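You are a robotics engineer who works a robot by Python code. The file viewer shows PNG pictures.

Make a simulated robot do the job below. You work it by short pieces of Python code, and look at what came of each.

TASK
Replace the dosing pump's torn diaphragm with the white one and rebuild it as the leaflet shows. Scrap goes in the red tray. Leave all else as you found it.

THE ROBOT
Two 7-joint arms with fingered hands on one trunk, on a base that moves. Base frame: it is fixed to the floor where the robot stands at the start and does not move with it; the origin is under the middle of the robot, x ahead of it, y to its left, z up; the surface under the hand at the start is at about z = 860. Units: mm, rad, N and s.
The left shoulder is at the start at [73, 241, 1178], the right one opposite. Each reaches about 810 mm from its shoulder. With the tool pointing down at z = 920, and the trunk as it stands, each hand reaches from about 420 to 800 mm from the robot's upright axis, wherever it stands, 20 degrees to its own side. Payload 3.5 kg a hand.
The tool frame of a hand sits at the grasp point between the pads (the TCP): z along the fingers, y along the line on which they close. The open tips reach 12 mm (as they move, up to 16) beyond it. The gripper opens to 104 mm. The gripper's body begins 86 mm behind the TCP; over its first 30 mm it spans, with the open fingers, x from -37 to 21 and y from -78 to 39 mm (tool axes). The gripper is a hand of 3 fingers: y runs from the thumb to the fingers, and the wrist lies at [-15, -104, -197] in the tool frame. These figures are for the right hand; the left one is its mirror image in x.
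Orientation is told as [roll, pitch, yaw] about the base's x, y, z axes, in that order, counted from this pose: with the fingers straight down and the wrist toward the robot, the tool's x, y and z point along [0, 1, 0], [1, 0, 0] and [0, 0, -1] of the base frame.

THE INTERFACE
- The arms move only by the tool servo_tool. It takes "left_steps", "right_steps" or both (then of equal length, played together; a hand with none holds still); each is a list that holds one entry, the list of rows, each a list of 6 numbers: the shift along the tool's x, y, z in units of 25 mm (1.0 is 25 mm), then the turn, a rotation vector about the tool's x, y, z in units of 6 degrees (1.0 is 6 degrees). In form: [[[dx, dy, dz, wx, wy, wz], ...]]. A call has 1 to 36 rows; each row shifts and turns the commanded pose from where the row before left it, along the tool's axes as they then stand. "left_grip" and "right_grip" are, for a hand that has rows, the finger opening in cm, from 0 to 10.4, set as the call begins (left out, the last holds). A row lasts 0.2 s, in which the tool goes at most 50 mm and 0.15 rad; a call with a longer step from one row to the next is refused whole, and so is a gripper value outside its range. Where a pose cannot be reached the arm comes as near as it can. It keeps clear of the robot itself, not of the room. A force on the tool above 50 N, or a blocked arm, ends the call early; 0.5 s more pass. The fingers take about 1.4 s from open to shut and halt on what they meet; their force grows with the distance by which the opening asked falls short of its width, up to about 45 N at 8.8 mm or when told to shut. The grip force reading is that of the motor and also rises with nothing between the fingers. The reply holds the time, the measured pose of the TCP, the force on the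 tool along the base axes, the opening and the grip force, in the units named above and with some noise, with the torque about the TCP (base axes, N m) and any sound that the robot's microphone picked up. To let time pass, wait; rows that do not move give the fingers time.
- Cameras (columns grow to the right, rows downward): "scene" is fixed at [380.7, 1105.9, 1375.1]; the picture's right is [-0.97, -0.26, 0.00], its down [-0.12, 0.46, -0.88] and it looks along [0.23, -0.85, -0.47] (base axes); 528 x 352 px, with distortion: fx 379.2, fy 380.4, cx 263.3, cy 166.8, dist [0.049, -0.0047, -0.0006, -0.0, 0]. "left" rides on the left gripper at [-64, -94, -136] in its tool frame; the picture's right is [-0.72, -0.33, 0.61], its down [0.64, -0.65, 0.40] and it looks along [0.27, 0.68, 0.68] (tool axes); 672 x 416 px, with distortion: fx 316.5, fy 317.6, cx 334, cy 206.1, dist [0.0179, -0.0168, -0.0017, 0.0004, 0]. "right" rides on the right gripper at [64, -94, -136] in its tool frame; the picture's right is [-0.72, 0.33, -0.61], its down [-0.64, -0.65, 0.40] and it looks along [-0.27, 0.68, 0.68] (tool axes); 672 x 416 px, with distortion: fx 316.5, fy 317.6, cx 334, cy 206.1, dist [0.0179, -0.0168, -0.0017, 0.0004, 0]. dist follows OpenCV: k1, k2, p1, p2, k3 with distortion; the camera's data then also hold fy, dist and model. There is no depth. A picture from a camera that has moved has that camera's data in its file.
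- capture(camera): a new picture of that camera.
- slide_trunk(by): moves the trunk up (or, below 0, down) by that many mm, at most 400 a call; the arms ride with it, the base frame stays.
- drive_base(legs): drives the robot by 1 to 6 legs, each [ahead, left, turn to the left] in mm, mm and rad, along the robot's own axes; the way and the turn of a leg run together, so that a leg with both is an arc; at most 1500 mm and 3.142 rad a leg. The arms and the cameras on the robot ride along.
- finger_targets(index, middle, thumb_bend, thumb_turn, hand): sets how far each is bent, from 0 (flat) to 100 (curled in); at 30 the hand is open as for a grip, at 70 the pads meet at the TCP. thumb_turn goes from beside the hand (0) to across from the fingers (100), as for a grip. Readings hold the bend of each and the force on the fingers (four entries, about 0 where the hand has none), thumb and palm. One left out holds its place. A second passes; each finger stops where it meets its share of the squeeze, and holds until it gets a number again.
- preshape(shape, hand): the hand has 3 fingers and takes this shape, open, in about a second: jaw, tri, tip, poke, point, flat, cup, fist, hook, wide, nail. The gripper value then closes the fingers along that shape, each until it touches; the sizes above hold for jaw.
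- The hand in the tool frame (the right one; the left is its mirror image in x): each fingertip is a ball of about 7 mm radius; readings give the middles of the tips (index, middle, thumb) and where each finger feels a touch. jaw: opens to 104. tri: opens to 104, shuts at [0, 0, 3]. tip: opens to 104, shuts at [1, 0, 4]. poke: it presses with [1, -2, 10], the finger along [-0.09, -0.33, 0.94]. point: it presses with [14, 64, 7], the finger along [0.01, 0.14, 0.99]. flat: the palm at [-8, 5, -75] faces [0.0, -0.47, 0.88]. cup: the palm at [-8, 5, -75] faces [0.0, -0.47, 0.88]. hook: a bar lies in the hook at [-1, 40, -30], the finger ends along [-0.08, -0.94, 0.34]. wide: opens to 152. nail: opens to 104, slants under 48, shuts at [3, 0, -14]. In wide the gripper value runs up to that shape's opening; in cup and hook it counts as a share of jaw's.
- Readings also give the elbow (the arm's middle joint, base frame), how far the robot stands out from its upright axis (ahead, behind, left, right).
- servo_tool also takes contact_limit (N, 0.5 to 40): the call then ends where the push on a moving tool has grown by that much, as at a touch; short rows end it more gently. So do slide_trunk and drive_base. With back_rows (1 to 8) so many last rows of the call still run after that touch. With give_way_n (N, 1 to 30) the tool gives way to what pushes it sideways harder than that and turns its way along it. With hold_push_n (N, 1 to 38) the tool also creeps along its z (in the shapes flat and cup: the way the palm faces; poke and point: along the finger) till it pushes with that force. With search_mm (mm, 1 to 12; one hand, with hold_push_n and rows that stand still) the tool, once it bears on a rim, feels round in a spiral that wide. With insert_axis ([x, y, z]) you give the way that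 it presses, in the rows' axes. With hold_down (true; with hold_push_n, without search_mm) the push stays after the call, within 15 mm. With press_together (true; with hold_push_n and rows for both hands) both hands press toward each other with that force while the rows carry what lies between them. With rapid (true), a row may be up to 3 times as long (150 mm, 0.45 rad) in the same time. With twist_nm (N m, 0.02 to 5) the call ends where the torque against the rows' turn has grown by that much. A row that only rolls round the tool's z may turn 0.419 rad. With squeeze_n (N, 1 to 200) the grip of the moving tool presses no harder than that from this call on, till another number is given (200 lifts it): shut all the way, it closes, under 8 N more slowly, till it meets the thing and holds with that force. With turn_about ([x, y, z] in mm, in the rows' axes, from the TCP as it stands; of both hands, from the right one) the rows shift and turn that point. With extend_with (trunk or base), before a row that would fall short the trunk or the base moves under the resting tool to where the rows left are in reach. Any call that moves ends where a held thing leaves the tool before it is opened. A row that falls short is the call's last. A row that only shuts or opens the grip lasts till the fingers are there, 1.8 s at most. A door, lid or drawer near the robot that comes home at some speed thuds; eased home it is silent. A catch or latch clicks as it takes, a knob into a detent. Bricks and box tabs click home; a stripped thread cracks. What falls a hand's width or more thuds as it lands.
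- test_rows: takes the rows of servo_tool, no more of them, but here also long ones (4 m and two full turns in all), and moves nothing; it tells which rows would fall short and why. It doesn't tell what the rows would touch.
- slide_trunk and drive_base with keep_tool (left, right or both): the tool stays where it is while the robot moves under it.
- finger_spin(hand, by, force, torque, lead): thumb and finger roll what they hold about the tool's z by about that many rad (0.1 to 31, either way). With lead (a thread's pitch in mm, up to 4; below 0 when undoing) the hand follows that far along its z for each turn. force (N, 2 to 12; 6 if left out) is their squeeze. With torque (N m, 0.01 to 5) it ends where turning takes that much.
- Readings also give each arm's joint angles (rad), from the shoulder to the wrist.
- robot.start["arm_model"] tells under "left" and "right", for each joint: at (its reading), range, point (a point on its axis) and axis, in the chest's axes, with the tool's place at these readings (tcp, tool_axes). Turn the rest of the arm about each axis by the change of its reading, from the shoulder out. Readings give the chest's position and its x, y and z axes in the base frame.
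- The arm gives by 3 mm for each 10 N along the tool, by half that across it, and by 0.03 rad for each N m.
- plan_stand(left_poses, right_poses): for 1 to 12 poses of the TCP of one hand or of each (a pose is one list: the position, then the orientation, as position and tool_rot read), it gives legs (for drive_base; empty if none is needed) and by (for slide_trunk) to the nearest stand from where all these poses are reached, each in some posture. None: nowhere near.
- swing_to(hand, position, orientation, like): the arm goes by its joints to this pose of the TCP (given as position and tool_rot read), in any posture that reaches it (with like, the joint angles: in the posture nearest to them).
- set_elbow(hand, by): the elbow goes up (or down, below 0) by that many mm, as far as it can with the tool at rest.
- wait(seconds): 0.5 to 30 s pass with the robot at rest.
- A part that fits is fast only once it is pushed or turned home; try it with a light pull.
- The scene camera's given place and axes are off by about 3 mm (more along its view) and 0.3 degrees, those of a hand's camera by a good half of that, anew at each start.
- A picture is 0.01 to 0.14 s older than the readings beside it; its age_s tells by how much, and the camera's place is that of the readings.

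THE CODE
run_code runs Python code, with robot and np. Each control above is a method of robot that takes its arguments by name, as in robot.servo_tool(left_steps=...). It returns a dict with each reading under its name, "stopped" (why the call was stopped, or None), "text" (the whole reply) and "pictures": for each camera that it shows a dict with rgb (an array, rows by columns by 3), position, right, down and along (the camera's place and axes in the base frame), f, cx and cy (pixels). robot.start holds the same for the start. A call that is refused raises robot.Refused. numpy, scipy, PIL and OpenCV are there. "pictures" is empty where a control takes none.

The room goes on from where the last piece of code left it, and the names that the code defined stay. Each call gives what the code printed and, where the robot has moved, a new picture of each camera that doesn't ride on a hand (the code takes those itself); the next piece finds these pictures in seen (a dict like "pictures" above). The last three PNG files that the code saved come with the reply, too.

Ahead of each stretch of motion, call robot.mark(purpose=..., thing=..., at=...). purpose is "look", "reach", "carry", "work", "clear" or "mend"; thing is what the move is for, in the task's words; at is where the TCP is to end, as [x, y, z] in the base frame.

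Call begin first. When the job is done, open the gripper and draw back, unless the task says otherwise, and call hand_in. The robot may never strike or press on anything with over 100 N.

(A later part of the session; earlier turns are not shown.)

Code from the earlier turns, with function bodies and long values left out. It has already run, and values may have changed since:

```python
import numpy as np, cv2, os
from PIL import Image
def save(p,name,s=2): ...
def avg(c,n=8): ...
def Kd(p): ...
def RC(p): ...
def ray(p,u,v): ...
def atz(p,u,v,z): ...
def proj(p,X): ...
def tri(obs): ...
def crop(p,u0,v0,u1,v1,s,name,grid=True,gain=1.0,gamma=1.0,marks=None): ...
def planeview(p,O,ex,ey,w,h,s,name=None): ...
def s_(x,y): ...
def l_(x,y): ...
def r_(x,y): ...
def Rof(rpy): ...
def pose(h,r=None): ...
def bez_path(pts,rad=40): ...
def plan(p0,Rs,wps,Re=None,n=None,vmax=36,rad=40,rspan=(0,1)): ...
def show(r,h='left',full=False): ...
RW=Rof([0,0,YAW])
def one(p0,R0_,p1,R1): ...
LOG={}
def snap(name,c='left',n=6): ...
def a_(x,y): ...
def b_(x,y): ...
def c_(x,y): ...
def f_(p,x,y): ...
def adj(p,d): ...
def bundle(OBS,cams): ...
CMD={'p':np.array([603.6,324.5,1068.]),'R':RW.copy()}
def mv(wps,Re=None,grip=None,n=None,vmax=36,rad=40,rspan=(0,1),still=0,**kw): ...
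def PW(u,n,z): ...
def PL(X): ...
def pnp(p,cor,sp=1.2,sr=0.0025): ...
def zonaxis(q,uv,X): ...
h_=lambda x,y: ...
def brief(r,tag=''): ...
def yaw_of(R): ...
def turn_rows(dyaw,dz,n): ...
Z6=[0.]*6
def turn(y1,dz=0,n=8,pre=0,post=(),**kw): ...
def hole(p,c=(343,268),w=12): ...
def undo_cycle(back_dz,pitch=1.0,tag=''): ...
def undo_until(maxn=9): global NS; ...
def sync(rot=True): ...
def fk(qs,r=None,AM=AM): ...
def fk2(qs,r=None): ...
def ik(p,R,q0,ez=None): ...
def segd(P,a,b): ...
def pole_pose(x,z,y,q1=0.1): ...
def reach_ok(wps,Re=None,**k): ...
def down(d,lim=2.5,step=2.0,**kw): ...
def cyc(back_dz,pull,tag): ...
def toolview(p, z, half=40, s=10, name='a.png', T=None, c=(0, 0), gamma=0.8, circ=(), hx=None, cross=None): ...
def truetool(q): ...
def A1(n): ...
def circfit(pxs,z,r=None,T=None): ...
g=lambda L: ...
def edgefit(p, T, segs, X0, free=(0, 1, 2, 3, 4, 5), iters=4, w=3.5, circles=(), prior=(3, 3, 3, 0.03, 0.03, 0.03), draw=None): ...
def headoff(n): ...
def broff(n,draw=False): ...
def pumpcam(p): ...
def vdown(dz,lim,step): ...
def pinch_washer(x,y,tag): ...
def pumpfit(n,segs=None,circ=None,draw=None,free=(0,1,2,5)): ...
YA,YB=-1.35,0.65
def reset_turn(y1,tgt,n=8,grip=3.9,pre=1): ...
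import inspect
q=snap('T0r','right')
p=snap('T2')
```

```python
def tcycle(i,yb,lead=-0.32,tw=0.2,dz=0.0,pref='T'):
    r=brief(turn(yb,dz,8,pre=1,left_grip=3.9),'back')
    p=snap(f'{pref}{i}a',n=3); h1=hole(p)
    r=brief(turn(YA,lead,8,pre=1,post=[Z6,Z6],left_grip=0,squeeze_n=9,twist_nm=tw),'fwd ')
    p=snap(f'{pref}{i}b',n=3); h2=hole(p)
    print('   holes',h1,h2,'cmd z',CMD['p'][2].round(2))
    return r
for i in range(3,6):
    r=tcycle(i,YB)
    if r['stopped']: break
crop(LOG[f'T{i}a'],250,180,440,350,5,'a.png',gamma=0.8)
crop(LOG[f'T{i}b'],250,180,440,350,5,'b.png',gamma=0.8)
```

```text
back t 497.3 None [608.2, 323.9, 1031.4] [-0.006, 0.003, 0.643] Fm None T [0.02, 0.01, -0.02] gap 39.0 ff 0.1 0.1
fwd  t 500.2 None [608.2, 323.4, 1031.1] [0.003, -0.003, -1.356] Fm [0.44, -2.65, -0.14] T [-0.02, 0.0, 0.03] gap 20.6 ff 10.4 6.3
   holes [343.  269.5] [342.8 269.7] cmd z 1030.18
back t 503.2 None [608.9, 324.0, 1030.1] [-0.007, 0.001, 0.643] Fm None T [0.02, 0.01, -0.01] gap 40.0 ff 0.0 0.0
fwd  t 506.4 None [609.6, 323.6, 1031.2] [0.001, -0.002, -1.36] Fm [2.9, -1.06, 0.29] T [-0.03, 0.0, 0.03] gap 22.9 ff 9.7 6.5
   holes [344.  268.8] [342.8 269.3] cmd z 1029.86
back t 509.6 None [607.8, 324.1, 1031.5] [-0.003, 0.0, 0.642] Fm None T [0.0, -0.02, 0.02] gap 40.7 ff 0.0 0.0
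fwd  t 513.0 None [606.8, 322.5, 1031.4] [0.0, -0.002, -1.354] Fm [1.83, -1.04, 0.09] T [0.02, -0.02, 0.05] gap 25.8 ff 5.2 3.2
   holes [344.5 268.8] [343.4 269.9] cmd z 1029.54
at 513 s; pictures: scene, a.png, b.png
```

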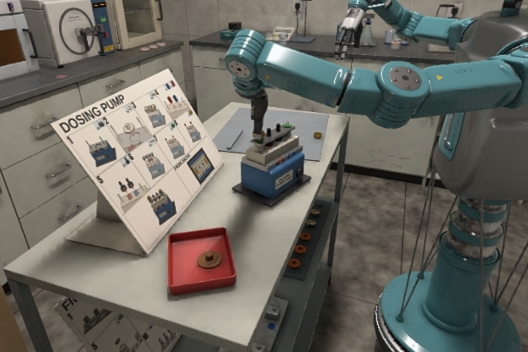

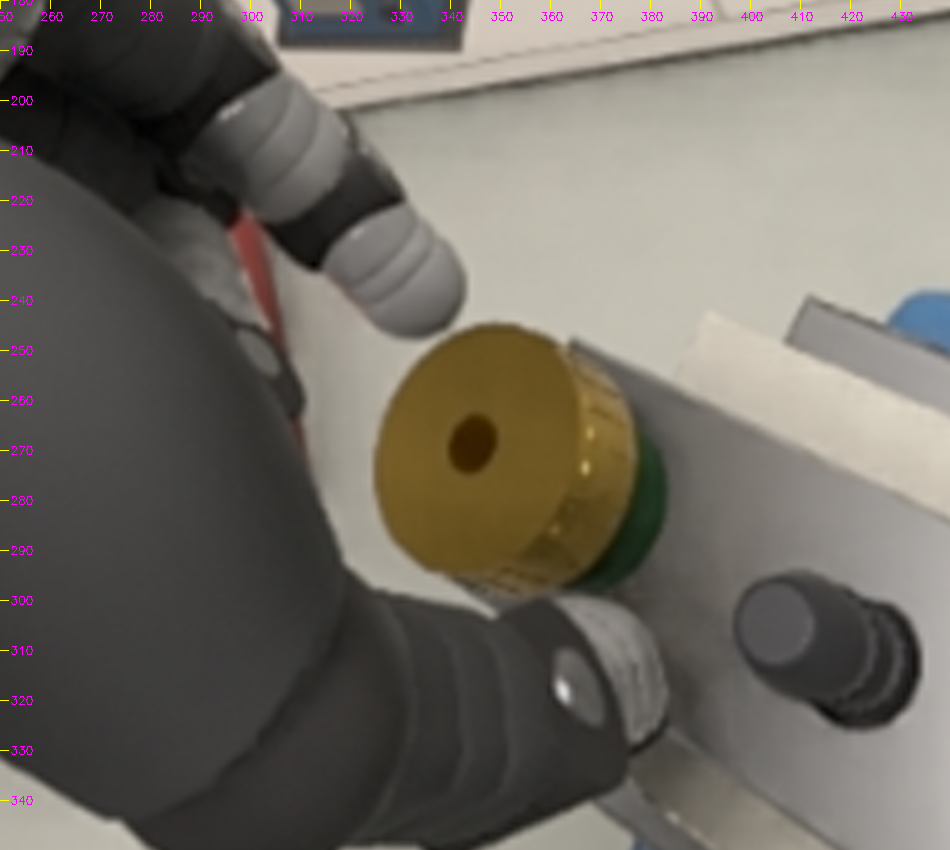

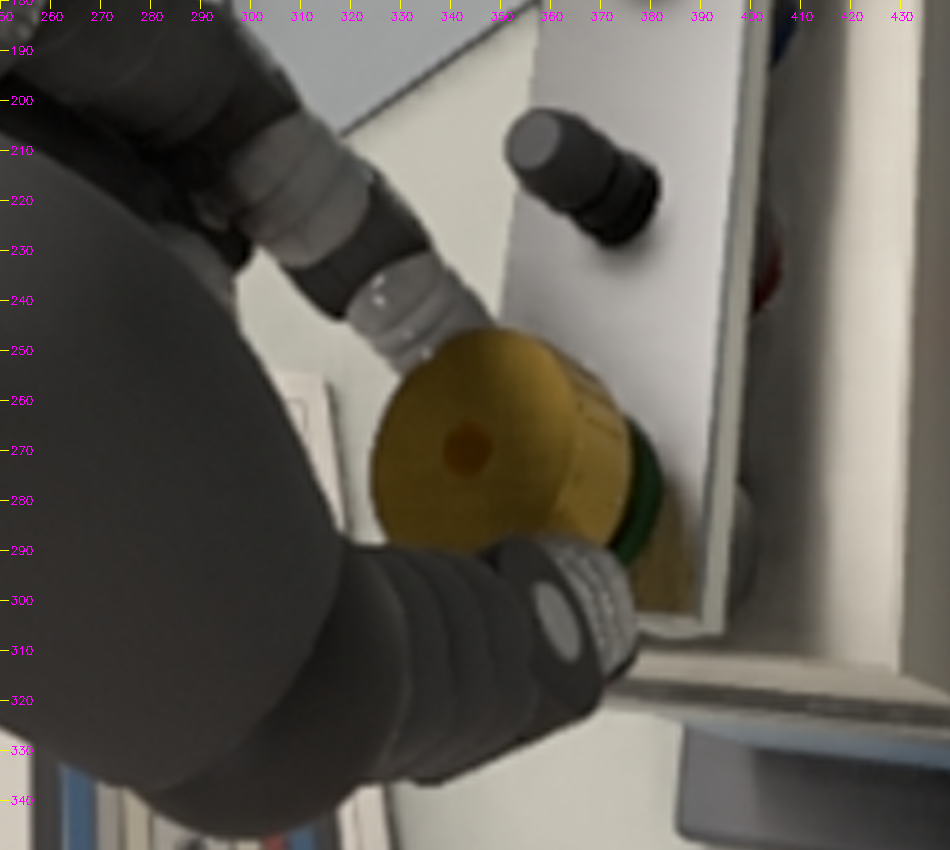

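```python
def align(a,b,box):
    u0,v0,u1,v1=box
    A=cv2.cvtColor(a['f32'],cv2.COLOR_RGB2GRAY); B=cv2.cvtColor(b['f32'],cv2.COLOR_RGB2GRAY)
    T=A[v0:v1,u0:u1].astype(np.float32); W=np.array([[1,0,u0],[0,1,v0]],np.float32)
    try:
        cc,W=cv2.findTransformECC(T,B.astype(np.float32),W,cv2.MOTION_TRANSLATION,(3,100,1e-6),None,1)
    except Exception as e: return None
    return np.array([W[0,2]-u0,W[1,2]-v0]).round(2)
for n in ['T3a','T4a','T5a']:
    a,b=LOG['T1'],LOG[n]
    print(n,'hole',align(a,b,(334,258,354,279)),'noz',align(a,b,(392,288,420,316)),'wash',align(a,b,(379,270,392,295)))
for n in ['T3b','T4b','T5b']:
    a,b=LOG['T2'],LOG[n]
    print(n,'hole',align(a,b,(334,260,352,278)),'noz',align(a,b,(346,196,370,220)),'corner',align(a,b,(385,290,405,315)))
print([k for k in LOG.keys()])
```

```text
T3a hole [-0.95  0.99] noz [-1.55  1.15] wash [-1.38  1.  ]
T4a hole [-0.03  0.4 ] noz [-0.78  0.21] wash [-0.7   0.42]
T5a hole [0.48 0.32] noz [-0.62 -0.09] wash [-0.43 -0.02]
T3b hole [-0.45  0.66] noz [-0.38  0.27] corner [-0.94  0.19]
T4b hole [-0.33 -0.02] noz [-0.85 -0.37] corner [-1.11 -0.38]
T5b hole [0.39 0.77] noz [-0.29  0.09] corner [-0.77  0.2 ]
['L1', 'R1', 'L2', 'L3', 'R2', 'L4', 'L5', 'U1', 'U2', 'U3', 'U4', 'U5', 'U6', 'U7', 'U8', 'U9', 'M1', 'M3', 'M4', 'nutL_mat', 'N1', 'N2', 'N3', 'N4', 'V0', 'V1', 'V3', 'V4', 'V5', 'V6', 'V7', 'V8', 'V9', 'V10', 'V11', 'V12', 'V13', 'M5', 'nutR_mat', 'W1', 'RW1', 'W2', 'RW2', 'W3', 'RW3', 'W4', 'W5', 'RW5', 'W6', 'WR_mat', 'W7', 'W8', 'W9', 'W10', 'W11', 'WL_mat', 'B1', 'B2', 'RB2', 'B3', 'RB3', 'B4', 'B5', 'bridge_mat', 'H1', 'H2', 'H3', 'RH3', 'H4', 'RH4', 'SH4', 'H5', 'head_mat', 'D1', 'D2', 'D3', 'RD3', 'T1', 'D4', 'D5', 'D6', 'RD6', 'D7', 'RD7', 'D8', 'RD8', 'SD8', 'H6', 'H7', 'H8', 'RH8', 'H9', 'H10',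 'RH10', 'H11', 'B6', 'RH11', 'B7', 'B8', 'RB8', 'B9', 'RB9', 'B10', 'RB10', 'B11', 'WA1', 'WA2a', 'WA4', 'WA5', 'WA6a', 'WA7', 'WA8', 'RWA8', 'WA9', 'RWA9', 'WA10', 'RWA10', 'WA11', 'WB1', 'WB2', 'WB3', 'WB4', 'WB5', 'RWB5', 'WB6', 'RWB6', 'WB7', 'RWB7', 'WB8', 'NA1', 'NA2', 'NA3', 'RNA3', 'NA4', 'RNA4', 'NA5', 'NA6', 'NA7', 'RNA7', 'NA8', 'T0', 'T0r', 'T2', 'T3a', 'T3b', 'T4a', 'T4b', 'T5a', 'T5b']
at 513 s; pictures: none, as the robot has not moved
```

```python
dz=-0.8
for i in range(6,13):
    r=tcycle(i,YB,dz=dz,tw=0.15)
    a,b=LOG['T1'],LOG[f'T{i}a']
    hh=align(a,b,(334,258,354,279)); nn=align(a,b,(392,288,420,316))
    print('   hole-noz',None if hh is None or nn is None else (hh-nn).round(2))
    h=hole(b); dz=float(np.clip(-(h[0]-343.0)/1.1*0.6,-0.8,0.3))
    if r['stopped'] or abs(r['left_ft_torque'][2])>0.09: break
crop(LOG[f'T{i}a'],250,180,440,350,5,'a.png',gamma=0.8)
crop(LOG[f'T{i}b'],250,180,440,350,5,'b.png',gamma=0.8)
```

```text
back t 516.2 None [607.5, 324.2, 1031.2] [-0.002, 0.0, 0.644] Fm None T [-0.03, 0.02, 0.02] gap 38.9 ff 0.0 0.1
fwd  t 519.5 None [608.1, 323.1, 1030.5] [-0.004, -0.006, -1.356] Fm [2.1, -1.54, 0.04] T [-0.01, 0.01, 0.01] gap 22.0 ff 9.4 7.6
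   holes [344.  268.6] [342.3 269.5] cmd z 1028.42
   hole-noz [1.3 0.5]
back t 522.6 None [607.7, 323.1, 1030.4] [0.001, -0.001, 0.645] Fm None T [-0.01, 0.02, 0.02] gap 38.3 ff 0.1 0.0
fwd  t 525.8 None [608.9, 323.2, 1030.1] [0.004, -0.002, -1.356] Fm [1.64, 0.64, -0.18] T [-0.02, -0.01, 0.06] gap 20.7 ff 8.9 7.4
   holes [342.  268.4] [343.3 269.3] cmd z 1027.55
   hole-noz [2.24 0.7 ]
back t 529.1 None [608.3, 323.6, 1029.6] [-0.001, -0.006, 0.646] Fm None T [0.0, -0.02, 0.02] gap 38.3 ff 0.0 0.0
fwd  t 532.5 None [608.6, 323.7, 1029.9] [0.0, -0.004, -1.359] Fm [1.88, -0.4, 0.32] T [-0.06, -0.03, 0.01] gap 21.5 ff 9.0 7.4
   holes [344.  269.2] [342.2 269.1] cmd z 1027.53
   hole-noz [2.27 0.7 ]
back t 535.5 None [608.4, 323.0, 1029.4] [-0.002, 0.002, 0.644] Fm None T [0.01, 0.01, 0.01] gap 38.2 ff 0.0 0.0
fwd  t 539.0 None [608.3, 322.8, 1029.5] [-0.003, 0.001, -1.355] Fm [1.38, -0.33, -0.08] T [-0.01, -0.07, 0.06] gap 24.2 ff 4.1 2.2
   holes [341.3 267.9] [341.2 269.7] cmd z 1026.67
   hole-noz [2.55 0.83]
back t 542.0 None [608.9, 324.5, 1028.5] [-0.003, -0.003, 0.644] Fm None T [-0.04, -0.02, 0.01] gap 37.2 ff 0.0 0.1
fwd  t 545.2 None [609.0, 324.0, 1028.0] [-0.002, -0.004, -1.358] Fm [1.12, 0.66, -0.02] T [-0.05, 0.0, 0.04] gap 21.3 ff 9.0 8.3
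   holes [343.5 269.1] [342.2 269. ] cmd z 1026.65
   hole-noz [2.56 0.86]
back t 548.7 None [608.9, 324.5, 1028.3] [-0.006, 0.001, 0.646] Fm None T [0.01, -0.01, 0.02] gap 36.0 ff 0.0 0.0
fwd  t 551.6 None [607.8, 323.6, 1027.6] [-0.001, -0.003, -1.358] Fm [0.56, -1.7, -0.36] T [-0.03, 0.01, 0.06] gap 20.8 ff 10.3 7.9
   holes [343.6 269.3] [342.9 269.3] cmd z 1026.06
   hole-noz [2.91 0.76]
back t 554.8 None [608.2, 323.7, 1029.7] [-0.003, -0.001, 0.643] Fm None T [0.02, 0.01, 0.0] gap 38.4 ff 0.1 0.0
fwd  t 558.1 None [609.1, 322.5, 1028.9] [-0.001, -0.005, -1.36] Fm [3.36, -1.88, 0.09] T [-0.06, 0.0, 0.05] gap 23.2 ff 9.8 7.3
   holes [344.3 268.2] [343.6 269.8] cmd z 1025.41
   hole-noz [3.44 1.42]
at 558 s; pictures: scene, a.png, b.png
```

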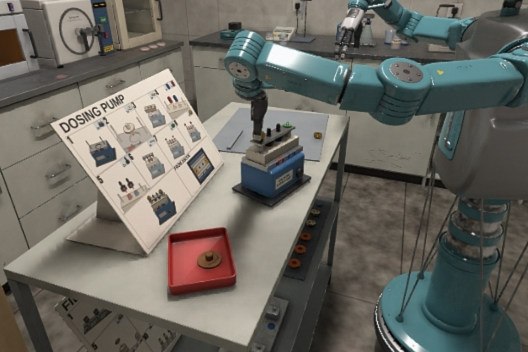

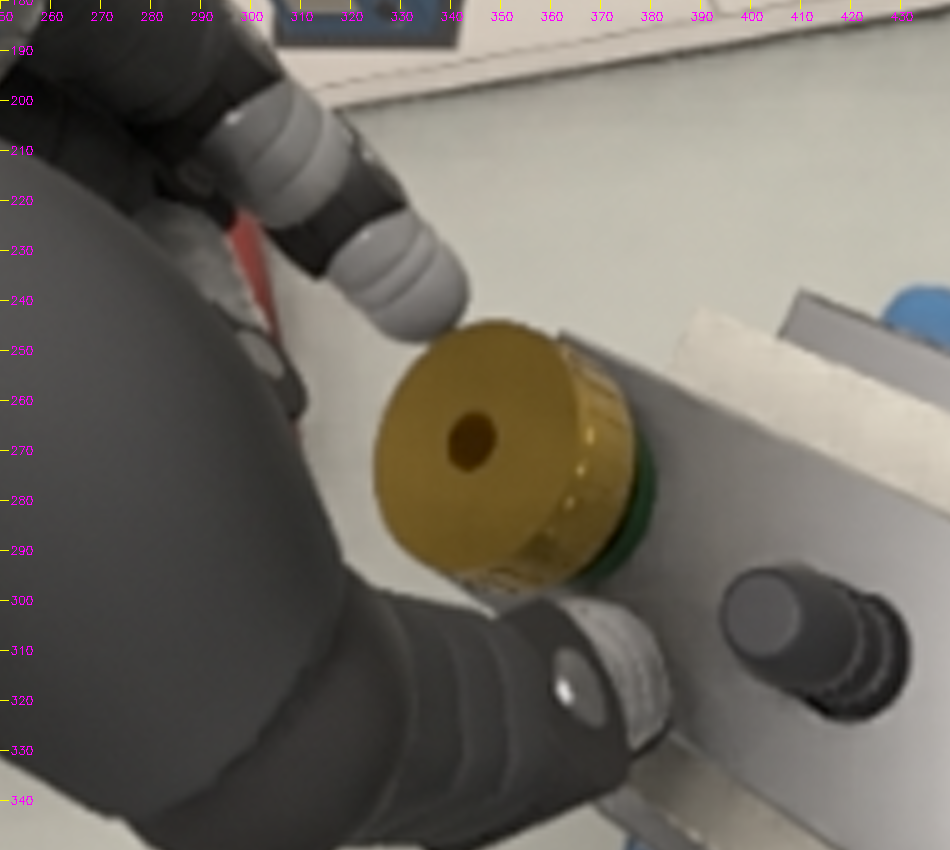

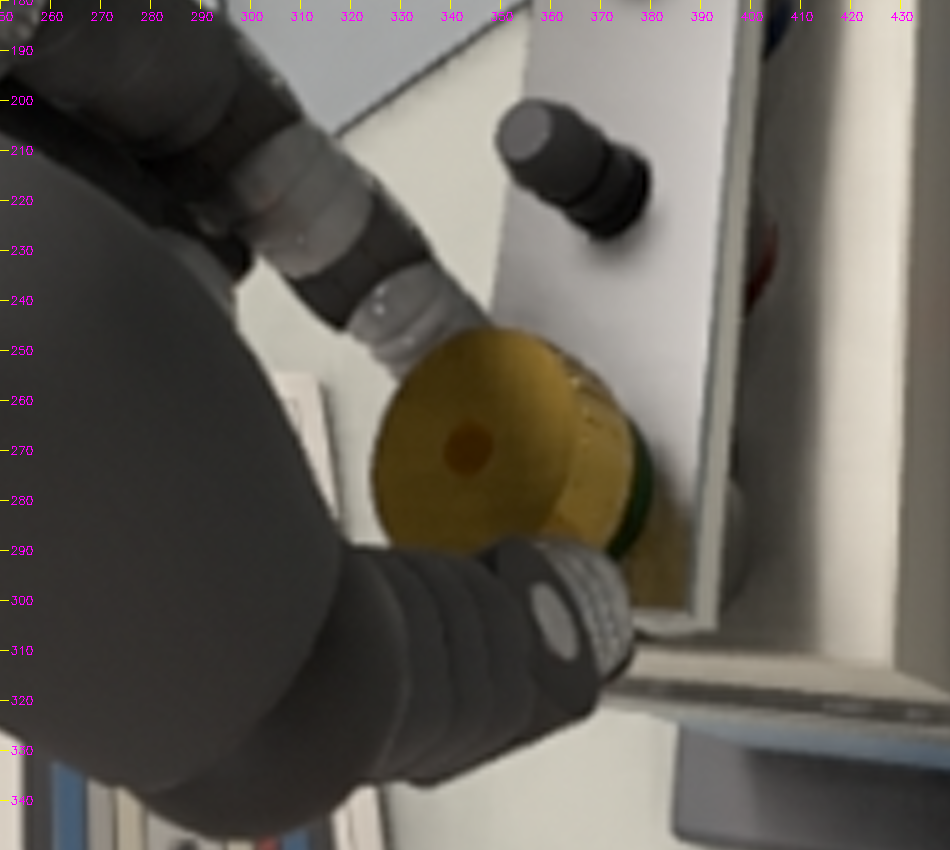

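```python
for i in range(13,17):
    r=tcycle(i,YB,dz=dz,tw=0.15)
    a,b=LOG['T1'],LOG[f'T{i}a']
    hh=align(a,b,(334,258,354,279)); nn=align(a,b,(392,288,420,316))
    print('   hole-noz',None if hh is None or nn is None else (hh-nn).round(2))
    h=hole(b); dz=float(np.clip(-(h[0]-343.0)/1.1*0.6,-0.8,0.3))
    if r['stopped'] or abs(r['left_ft_torque'][2])>0.085: break
crop(LOG[f'T{i}a'],250,180,440,350,5,'a.png',gamma=0.8)
crop(LOG[f'T{i}b'],250,180,440,350,5,'b.png',gamma=0.8)
```

```text
back t 561.3 None [608.6, 324.6, 1027.5] [0.0, -0.002, 0.645] Fm None T [0.01, 0.02, -0.02] gap 38.8 ff 0.1 0.0
fwd  t 564.6 None [607.9, 324.2, 1027.3] [0.0, -0.003, -1.352] Fm [1.33, 0.99, 0.03] T [-0.02, -0.02, 0.02] gap 24.5 ff 7.1 7.8
   holes [344.  267.7] [341.3 269.2] cmd z 1024.38
   hole-noz [3.67 1.45]
back t 567.8 None [609.2, 324.3, 1027.4] [-0.005, 0.0, 0.645] Fm None T [0.02, 0.0, 0.01] gap 39.7 ff 0.1 0.0
fwd  t 571.5 None [609.1, 323.2, 1027.1] [-0.003, 0.001, -1.354] Fm [0.76, -1.75, -0.11] T [0.0, -0.04, 0.1] gap 22.7 ff 10.0 7.1
   holes [343.1 269.4] [342.2 270.3] cmd z 1023.51
   hole-noz [3.7  1.19]
at 572 s; pictures: scene, a.png, b.png
```

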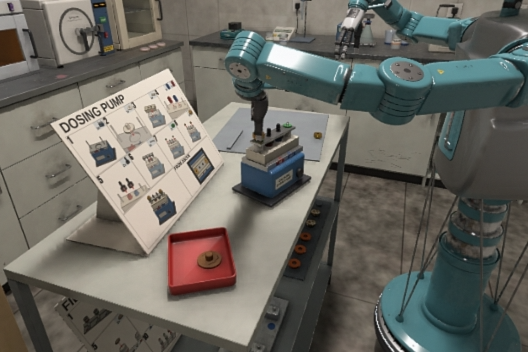

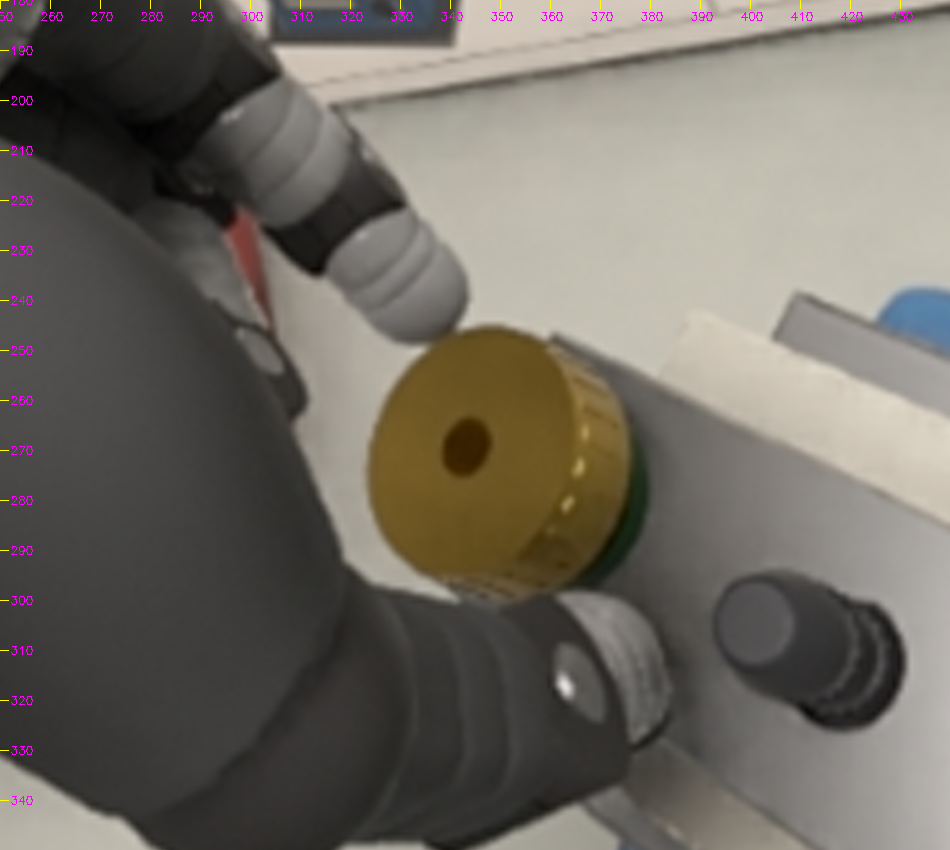

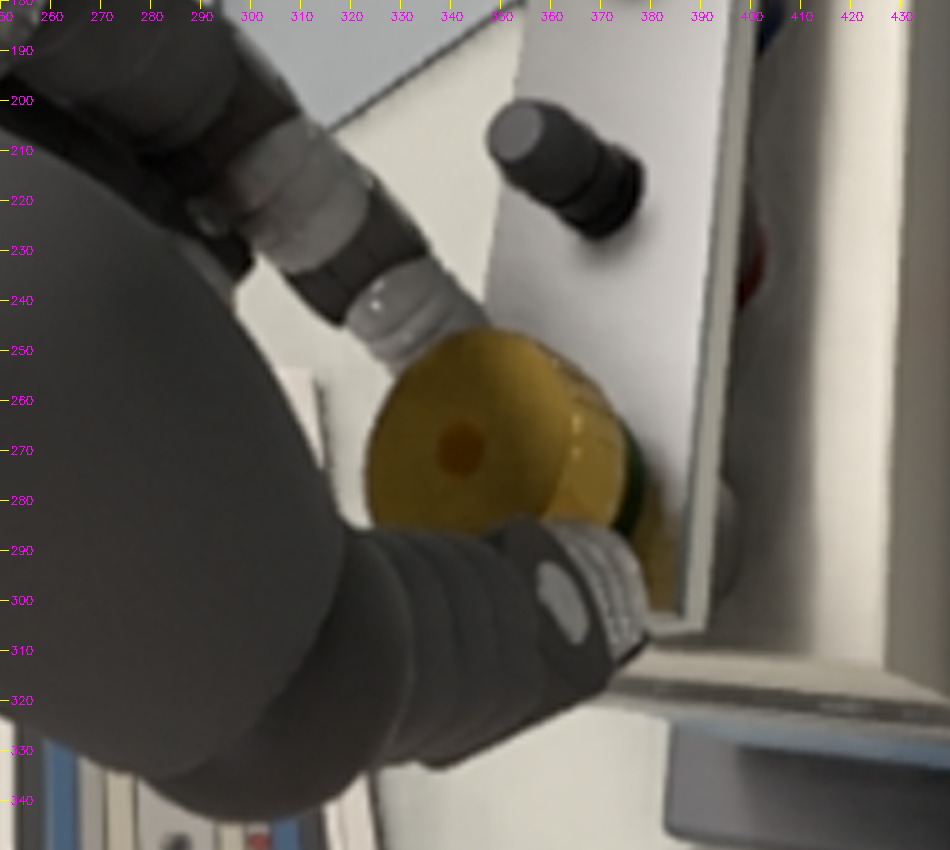

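```python
for n in ['L3','L4','L5','U1','U2','U3','U4','T14a','T14b']:
    p=LOG[n]; rr=p.get('r',{})
    print(n, rr.get('t'), rr.get('left_position'), rr.get('left_tool_rot'), rr.get('left_finger_gap'), hole(p) if 'f32' in p else None)
ims=[crop(LOG[n],290,190,440,340,3,'x.png',gamma=0.8) for n in ['L5','U1','U2','U3','T14a','T14b']]
Image.fromarray(np.vstack([np.hstack(ims[:3]),np.hstack(ims[3:])])).save('a.png')
```

```text
L3 64.1 [608.3, 323.7, 1029.8] [-0.006, 0.006, 0.645] 35.5 [344.  268.6]
L4 66.2 [608.3, 323.8, 1029.4] [-0.004, -0.013, -1.302] 40.1 [341.4 267.8]
L5 70.4 [607.9, 322.8, 1028.5] [-0.004, 0.002, 0.651] 23.7 [343.8 268. ]
U1 77.5 [608.4, 322.7, 1030.1] [-0.005, 0.003, 0.703] 22.2 [344.  268.4]
U2 85.1 [607.8, 324.1, 1030.4] [-0.006, 0.005, 0.702] 24.4 [344.3 269.1]
U3 92.5 [607.7, 323.0, 1030.8] [-0.008, 0.005, 0.703] 24.0 [342.3 267.9]
U4 99.3 [607.9, 323.4, 1030.4] [-0.004, 0.004, 0.704] 20.3 [342.6 268.2]
T14a 567.8 [609.2, 324.3, 1027.4] [-0.005, 0.0, 0.645] 39.7 [343.1 269.4]
T14b 571.5 [609.1, 323.2, 1027.1] [-0.003, 0.001, -1.354] 22.7 [342.2 270.3]
at 572 s; pictures: x.png, a.png
```

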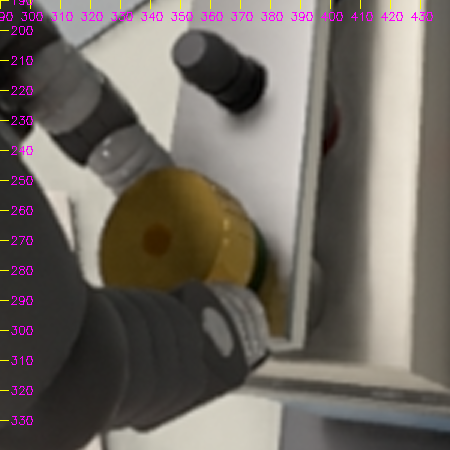

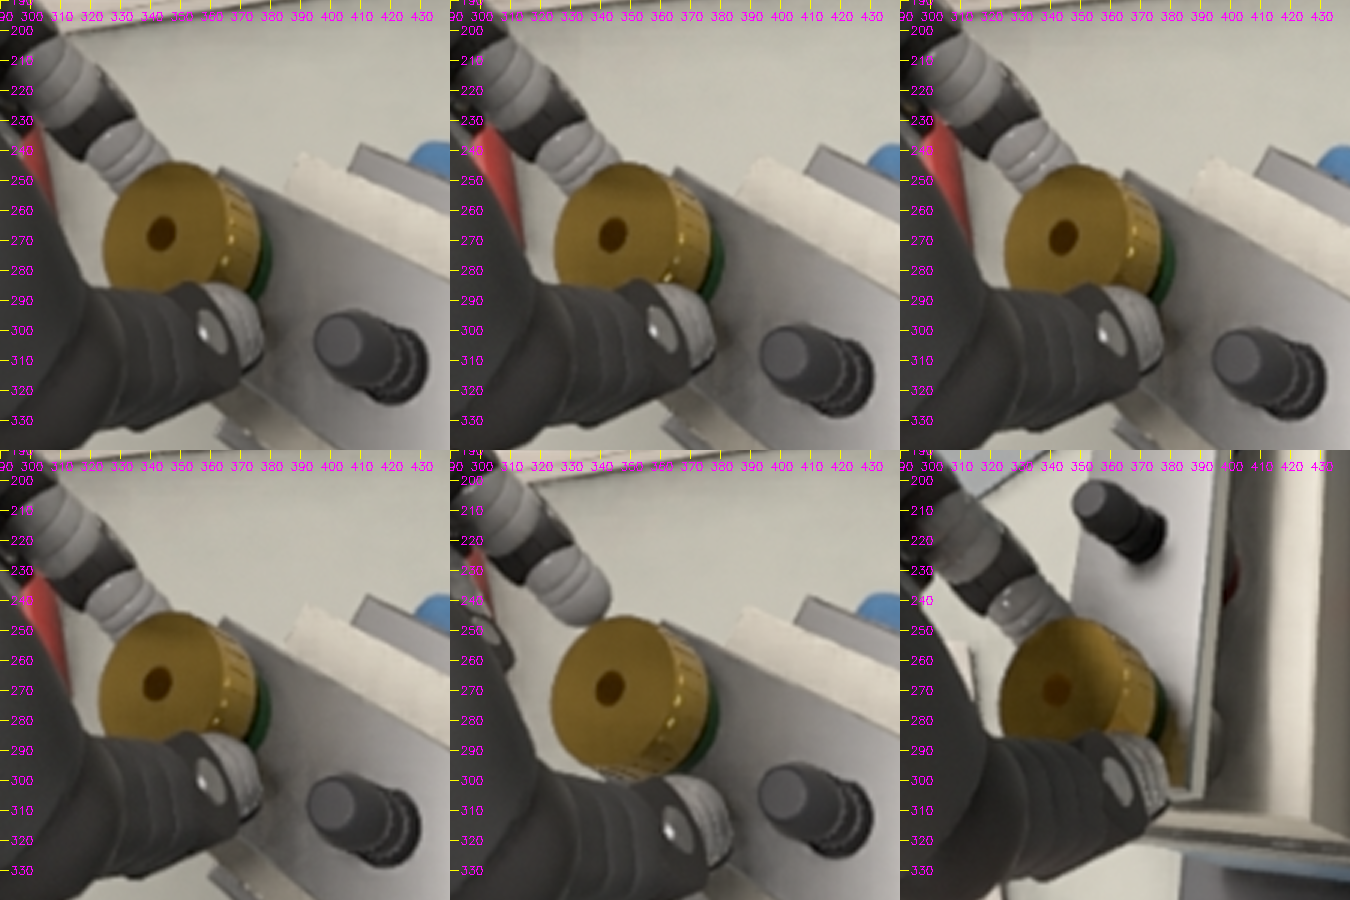

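```python
a=LOG['T1']
for n in ['L3','L5','T12a','T13a','T14a']:
    b=LOG[n]
    hh=align(a,b,(334,258,354,279)); nn=align(a,b,(392,288,420,316)); cc=align(a,b,(383,232,420,256))
    print(n,'hole-noz',(hh-nn).round(2),'hole-corner',(hh-cc).round(2))
a=LOG['T2']
for n in ['L4','T11b','T12b','T13b','T14b']:
    b=LOG[n]
    hh=align(a,b,(334,260,352,278)); nn=align(a,b,(346,196,370,220)); cc=align(a,b,(385,290,405,315))
    print(n,'hole-noz',(hh-nn).round(2),'hole-corner',(hh-cc).round(2))
ims=[crop(LOG[n],310,230,410,330,5,'x.png',gamma=0.7) for n in ['L3','T14a','L4','T14b']]
Image.fromarray(np.vstack([np.hstack(ims[:2]),np.hstack(ims[2:])])).save('a.png')
import os; os.remove('x.png')
```

```text
L3 hole-noz [2.33 0.76] hole-corner [1.86 1.48]
L5 hole-noz [2.39 0.68] hole-corner [1.11 0.89]
T12a hole-noz [3.44 1.42] hole-corner [1.76 0.76]
T13a hole-noz [3.67 1.45] hole-corner [1.45 1.21]
T14a hole-noz [3.7  1.19] hole-corner [1.81 1.51]
L4 hole-noz [-1.68  1.73] hole-corner [3.72 0.24]
T11b hole-noz [2.33 2.29] hole-corner [2.49 1.23]
T12b hole-noz [2.62 2.39] hole-corner [2.82 1.16]
T13b hole-noz [2.52 2.43] hole-corner [3.28 1.33]
T14b hole-noz [2.97 2.73] hole-corner [3.31 1.4 ]
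at 572 s; pictures: a.png
```

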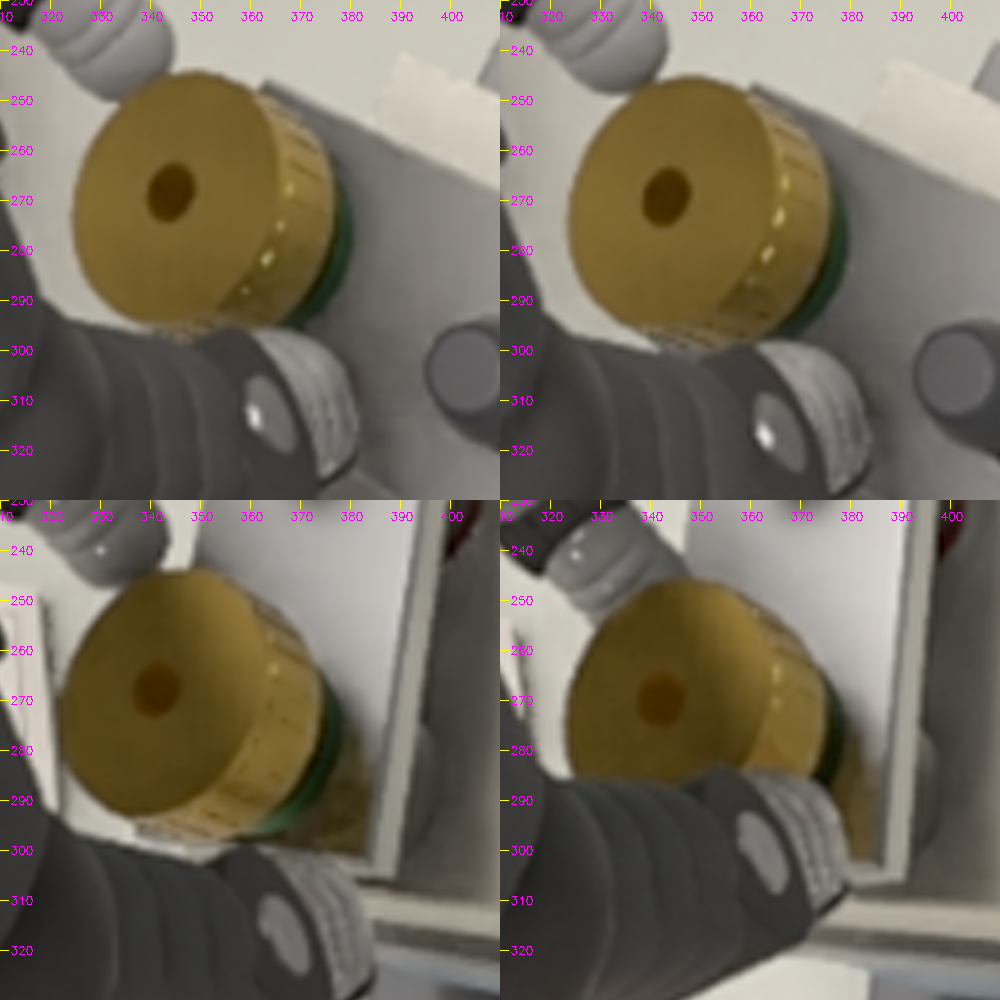

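```python
r=brief(turn(-0.414,0.3,5,pre=1,left_grip=3.9),'back')
p=snap('T15a',n=3); print(hole(p))
r=brief(turn(YA,-0.1,10,pre=1,post=[Z6,Z6],left_grip=0,squeeze_n=10,twist_nm=0.14),'fwd ')
p=snap('T15b',n=3); print(hole(p))
ims=[crop(LOG[n],290,190,440,340,4,'a.png',gamma=0.8) for n in ['T15a','T15b']]
Image.fromarray(np.hstack(ims)).save('a.png')
```

```text
back t 574.1 None [607.0, 324.1, 1027.9] [0.0, 0.002, -0.421] Fm None T [-0.01, 0.01, -0.01] gap 38.4 ff 0.0 0.1
[342.3 268.5]
fwd  t 577.9 stopped in row 10 (left hand): the torque grew by the amount asked; the commanded pose is now the measured one [604.7, 322.5, 1027.0] [-0.006, -0.007, -1.219] Fm None T [-0.03, 0.01, 0.08] gap 20.6 ff 9.8 10.5
   > stopped in row 10 (left hand): the torque grew by the amount asked; the commanded pose is now the measured one
[339.  274.1]
at 578 s; pictures: scene, a.png
```

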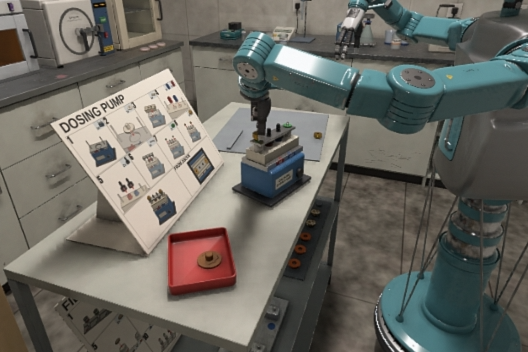

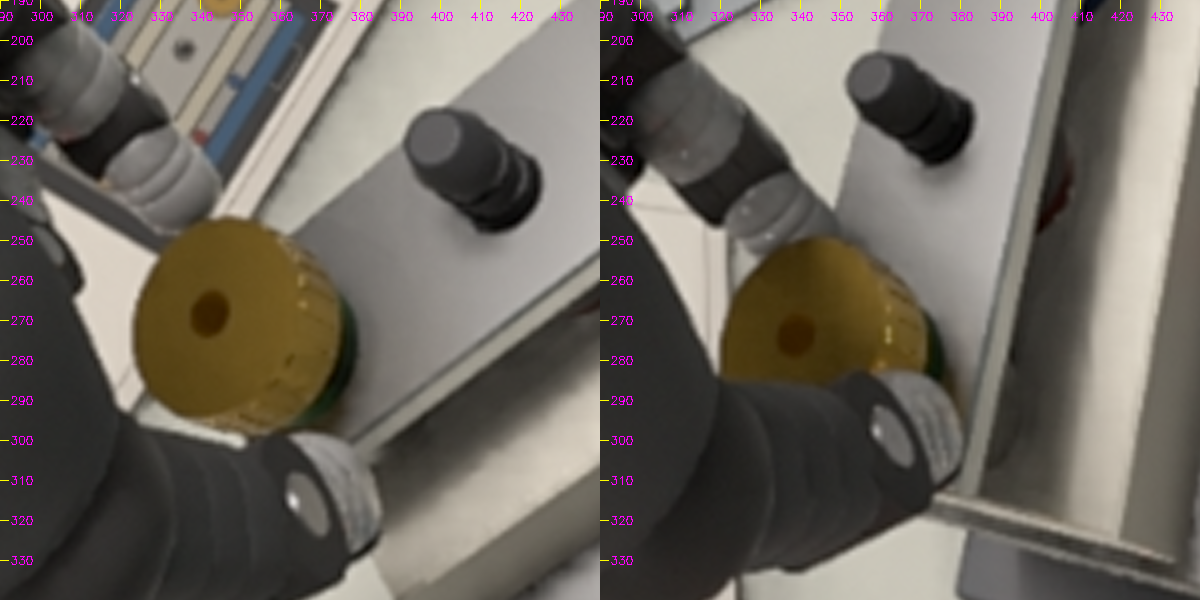

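```python
print(LOG['nutR_mat'] if not isinstance(LOG['nutR_mat'],dict) else LOG['nutR_mat'].keys())
for n in ['NA1','NA2','NA3','NA4','NA5','M5']:
    p=LOG[n]; rr=p.get('r',{}); print(n, rr.get('t'), rr.get('left_position'), rr.get('left_tool_rot'), rr.get('left_finger_gap'), hole(p))
print(LOG['nutL_mat'])
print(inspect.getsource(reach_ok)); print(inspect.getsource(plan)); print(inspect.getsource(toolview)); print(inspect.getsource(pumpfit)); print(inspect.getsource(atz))
CMD['p']=np.array([604.7,322.5,1027.0]); CMD['R']=Rof([-0.006,-0.007,-1.219])
wps=[np.array([604.7,322.5,1068.]),np.array([540,110,1068.]),np.array([513.3,-61.8,960.]),np.array([513.3,-61.8,908.])]
print(reach_ok(wps,RW,rad=[22,60,45],rspan=(0.08,0.7)))
```

```text
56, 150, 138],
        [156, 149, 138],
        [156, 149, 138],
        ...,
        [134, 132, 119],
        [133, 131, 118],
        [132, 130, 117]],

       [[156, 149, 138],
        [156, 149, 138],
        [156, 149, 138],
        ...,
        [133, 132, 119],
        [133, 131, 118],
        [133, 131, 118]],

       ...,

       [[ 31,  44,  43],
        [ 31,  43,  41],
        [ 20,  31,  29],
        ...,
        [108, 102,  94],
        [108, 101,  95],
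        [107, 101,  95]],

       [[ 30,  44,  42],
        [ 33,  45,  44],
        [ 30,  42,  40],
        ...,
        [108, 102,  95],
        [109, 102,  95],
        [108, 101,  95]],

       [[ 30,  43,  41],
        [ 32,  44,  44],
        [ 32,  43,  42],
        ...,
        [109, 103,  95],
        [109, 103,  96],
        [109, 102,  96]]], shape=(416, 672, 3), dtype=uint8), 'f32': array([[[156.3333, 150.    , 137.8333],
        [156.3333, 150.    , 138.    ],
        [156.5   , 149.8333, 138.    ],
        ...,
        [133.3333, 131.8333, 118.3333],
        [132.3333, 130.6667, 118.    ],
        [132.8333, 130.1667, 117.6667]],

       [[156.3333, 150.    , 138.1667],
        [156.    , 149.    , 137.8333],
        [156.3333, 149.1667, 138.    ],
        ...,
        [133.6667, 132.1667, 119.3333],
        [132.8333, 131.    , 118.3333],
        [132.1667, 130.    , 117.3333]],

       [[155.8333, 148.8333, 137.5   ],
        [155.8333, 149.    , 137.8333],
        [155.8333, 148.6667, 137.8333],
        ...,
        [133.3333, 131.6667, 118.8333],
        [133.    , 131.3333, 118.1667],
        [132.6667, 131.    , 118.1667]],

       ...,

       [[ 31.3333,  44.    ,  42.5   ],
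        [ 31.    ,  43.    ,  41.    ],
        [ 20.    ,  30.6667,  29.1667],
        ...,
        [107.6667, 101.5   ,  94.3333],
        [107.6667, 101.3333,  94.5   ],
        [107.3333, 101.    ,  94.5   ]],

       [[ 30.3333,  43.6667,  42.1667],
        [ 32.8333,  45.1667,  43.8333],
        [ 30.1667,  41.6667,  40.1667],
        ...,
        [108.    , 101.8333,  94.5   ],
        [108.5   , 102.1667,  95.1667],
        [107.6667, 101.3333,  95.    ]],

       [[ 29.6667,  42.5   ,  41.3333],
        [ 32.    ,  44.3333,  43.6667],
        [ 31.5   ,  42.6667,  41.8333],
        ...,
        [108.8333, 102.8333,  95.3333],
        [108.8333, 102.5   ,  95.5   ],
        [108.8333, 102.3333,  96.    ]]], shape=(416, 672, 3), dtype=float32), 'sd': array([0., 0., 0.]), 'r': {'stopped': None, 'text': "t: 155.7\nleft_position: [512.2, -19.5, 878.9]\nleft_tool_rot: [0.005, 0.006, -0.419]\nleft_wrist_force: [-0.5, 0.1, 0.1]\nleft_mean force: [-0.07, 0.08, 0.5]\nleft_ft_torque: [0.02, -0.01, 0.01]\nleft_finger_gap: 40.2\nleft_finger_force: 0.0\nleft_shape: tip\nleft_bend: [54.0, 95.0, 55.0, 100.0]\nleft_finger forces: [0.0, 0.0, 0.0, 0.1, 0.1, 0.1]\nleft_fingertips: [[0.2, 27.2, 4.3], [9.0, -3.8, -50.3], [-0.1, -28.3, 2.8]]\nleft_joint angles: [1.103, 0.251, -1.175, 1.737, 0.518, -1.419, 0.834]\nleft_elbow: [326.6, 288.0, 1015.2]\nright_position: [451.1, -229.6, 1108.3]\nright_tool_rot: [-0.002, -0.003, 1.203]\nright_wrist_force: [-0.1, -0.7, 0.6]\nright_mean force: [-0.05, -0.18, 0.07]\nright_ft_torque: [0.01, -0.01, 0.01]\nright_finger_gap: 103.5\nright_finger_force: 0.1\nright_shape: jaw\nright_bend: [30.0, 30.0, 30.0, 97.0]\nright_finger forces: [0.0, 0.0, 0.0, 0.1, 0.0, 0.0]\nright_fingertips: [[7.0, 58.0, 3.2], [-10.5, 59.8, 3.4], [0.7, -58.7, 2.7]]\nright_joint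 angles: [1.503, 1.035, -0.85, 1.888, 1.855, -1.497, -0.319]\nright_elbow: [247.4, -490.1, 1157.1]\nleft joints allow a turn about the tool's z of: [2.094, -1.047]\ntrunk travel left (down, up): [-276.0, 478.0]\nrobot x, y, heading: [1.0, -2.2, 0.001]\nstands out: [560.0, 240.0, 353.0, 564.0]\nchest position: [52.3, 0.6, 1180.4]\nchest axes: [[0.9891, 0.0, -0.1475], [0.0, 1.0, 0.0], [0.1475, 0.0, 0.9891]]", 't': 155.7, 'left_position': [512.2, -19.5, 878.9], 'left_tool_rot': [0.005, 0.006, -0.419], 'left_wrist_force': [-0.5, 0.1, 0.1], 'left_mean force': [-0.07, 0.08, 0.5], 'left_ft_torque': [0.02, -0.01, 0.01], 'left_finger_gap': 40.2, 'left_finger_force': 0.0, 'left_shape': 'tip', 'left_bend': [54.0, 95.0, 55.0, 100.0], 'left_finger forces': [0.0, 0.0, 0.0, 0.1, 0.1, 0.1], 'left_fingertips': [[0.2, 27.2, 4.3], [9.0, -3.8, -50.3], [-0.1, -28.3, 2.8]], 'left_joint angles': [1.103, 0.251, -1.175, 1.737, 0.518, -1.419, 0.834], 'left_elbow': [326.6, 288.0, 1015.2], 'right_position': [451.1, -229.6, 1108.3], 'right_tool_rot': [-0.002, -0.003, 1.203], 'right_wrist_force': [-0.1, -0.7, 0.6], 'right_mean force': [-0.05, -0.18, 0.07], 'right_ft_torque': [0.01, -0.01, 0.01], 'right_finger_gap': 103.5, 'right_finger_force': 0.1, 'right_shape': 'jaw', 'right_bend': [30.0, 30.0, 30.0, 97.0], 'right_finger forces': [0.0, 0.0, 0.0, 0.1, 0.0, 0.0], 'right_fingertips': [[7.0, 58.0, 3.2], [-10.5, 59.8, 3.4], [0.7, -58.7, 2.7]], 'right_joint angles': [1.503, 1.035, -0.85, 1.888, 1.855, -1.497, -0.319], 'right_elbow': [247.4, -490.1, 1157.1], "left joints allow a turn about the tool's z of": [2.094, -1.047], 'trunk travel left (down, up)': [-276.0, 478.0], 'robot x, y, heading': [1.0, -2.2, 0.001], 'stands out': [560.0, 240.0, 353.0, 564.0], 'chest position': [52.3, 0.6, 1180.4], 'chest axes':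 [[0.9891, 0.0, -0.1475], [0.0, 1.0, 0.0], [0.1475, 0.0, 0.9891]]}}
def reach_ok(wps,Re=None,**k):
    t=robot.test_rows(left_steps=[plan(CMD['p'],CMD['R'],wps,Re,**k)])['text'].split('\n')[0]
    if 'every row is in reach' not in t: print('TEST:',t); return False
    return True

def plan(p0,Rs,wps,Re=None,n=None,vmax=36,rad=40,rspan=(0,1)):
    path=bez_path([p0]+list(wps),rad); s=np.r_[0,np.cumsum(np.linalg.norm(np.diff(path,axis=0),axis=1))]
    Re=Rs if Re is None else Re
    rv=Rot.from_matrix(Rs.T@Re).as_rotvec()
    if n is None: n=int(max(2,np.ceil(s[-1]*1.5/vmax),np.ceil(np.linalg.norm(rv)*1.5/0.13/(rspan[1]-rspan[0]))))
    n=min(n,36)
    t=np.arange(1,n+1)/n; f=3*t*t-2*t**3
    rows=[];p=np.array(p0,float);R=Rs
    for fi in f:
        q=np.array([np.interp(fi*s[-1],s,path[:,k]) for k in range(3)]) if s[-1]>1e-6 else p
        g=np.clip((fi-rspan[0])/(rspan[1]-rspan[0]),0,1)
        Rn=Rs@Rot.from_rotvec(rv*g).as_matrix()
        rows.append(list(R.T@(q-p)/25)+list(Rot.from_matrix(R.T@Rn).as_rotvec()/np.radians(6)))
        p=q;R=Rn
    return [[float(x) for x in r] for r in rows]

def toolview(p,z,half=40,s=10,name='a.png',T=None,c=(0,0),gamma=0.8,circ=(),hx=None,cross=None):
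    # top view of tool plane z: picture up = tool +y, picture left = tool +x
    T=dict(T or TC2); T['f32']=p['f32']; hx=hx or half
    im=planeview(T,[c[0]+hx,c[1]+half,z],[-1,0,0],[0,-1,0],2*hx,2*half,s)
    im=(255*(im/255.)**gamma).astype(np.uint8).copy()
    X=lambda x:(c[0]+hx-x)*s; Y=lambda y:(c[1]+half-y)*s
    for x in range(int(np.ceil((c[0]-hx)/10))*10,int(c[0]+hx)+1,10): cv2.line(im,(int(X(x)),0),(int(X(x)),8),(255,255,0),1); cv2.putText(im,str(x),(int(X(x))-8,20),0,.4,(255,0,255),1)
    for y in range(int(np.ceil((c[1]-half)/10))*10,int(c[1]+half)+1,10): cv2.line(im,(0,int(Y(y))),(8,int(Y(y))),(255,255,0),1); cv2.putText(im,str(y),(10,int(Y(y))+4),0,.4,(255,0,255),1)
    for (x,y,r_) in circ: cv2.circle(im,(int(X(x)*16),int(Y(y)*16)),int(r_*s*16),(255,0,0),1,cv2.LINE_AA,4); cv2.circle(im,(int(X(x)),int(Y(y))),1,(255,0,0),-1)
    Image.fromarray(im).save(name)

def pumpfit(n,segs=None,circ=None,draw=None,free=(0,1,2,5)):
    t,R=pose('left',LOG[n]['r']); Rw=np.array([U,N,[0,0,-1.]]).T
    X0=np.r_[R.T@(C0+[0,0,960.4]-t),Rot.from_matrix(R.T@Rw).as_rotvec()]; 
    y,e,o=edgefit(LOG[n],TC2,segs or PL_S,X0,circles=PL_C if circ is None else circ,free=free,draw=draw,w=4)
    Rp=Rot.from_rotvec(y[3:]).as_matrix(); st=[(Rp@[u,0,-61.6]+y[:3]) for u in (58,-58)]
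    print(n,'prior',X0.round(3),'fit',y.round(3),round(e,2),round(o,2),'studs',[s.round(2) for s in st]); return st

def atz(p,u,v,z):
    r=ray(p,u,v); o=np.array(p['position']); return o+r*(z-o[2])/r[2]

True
at 578 s; pictures: scene
```

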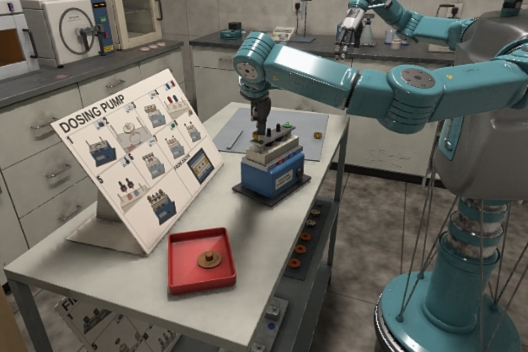

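```python
robot.mark(purpose='reach', thing='right brass thumb nut', at=[513.3,-61.8,878.7])
rows=[Z6]+plan(CMD['p'],CMD['R'],wps,RW,rad=[22,60,45],rspan=(0.08,0.7))
print(len(rows))
r=show(robot.servo_tool(left_steps=[rows],left_grip=4.2))
if not r['stopped']:
    CMD['p']=wps[-1].copy(); CMD['R']=RW.copy()
else: sync()
p=snap('NB1'); Image.fromarray(p['rgb']).save('c.png')
t,R=pose('left'); zt=t[2]-881.0
toolview(p,zt,40,10,'a.png',circ=[(0,-1.3,14.5)])
for n in ['NA1','NA2','NA3','NA4','NA5','M5','nutR_mat']:
    rr=LOG[n].get('r',{}); print(n, rr.get('t'), rr.get('left_position'), rr.get('left_tool_rot'), rr.get('left_finger_gap'), hole(LOG[n]))
```

```text
22
t 584.0 stopped: None | pos [517.7, -62.6, 907.8] rot [-0.003, -0.004, -0.411] F [0.2, 0.1, 0.9] T [0.02, 0.03, 0.01] gap 42.7 gf 0.0 ff [0.1, 0.0, 0.1, 0.1, 0.0, 0.0]
   > left joints allow a turn about the tool's z of: [1.745, -1.222]
NA1 467.7 [513.8, -19.0, 894.5] [0.003, -0.004, -0.412] 41.6 [350.5 269.5]
NA2 470.8 [510.3, -19.0, 879.7] [0.003, -0.004, -0.412] 22.5 [343.8 271.6]
NA3 475.5 [609.2, 322.5, 1042.6] [0.003, -0.004, -0.412] 22.5 [343.6 271.3]
NA4 479.0 [609.1, 322.7, 1031.7] [0.003, -0.004, -0.412] 22.7 [343.1 270.6]
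NA5 483.1 [613.7, 323.8, 1031.7] [0.006, -0.003, -1.351] 22.7 [346.2 265.7]
M5 255.2 [514.2, -62.6, 878.4] [0.006, 0.004, -0.417] 23.3 [342.  268.9]
nutR_mat 256.1 [514.2, -62.5, 878.1] [0.006, 0.004, -0.417] 95.2 [341.1 268.2]
at 584 s; pictures: scene, c.png, a.png
```

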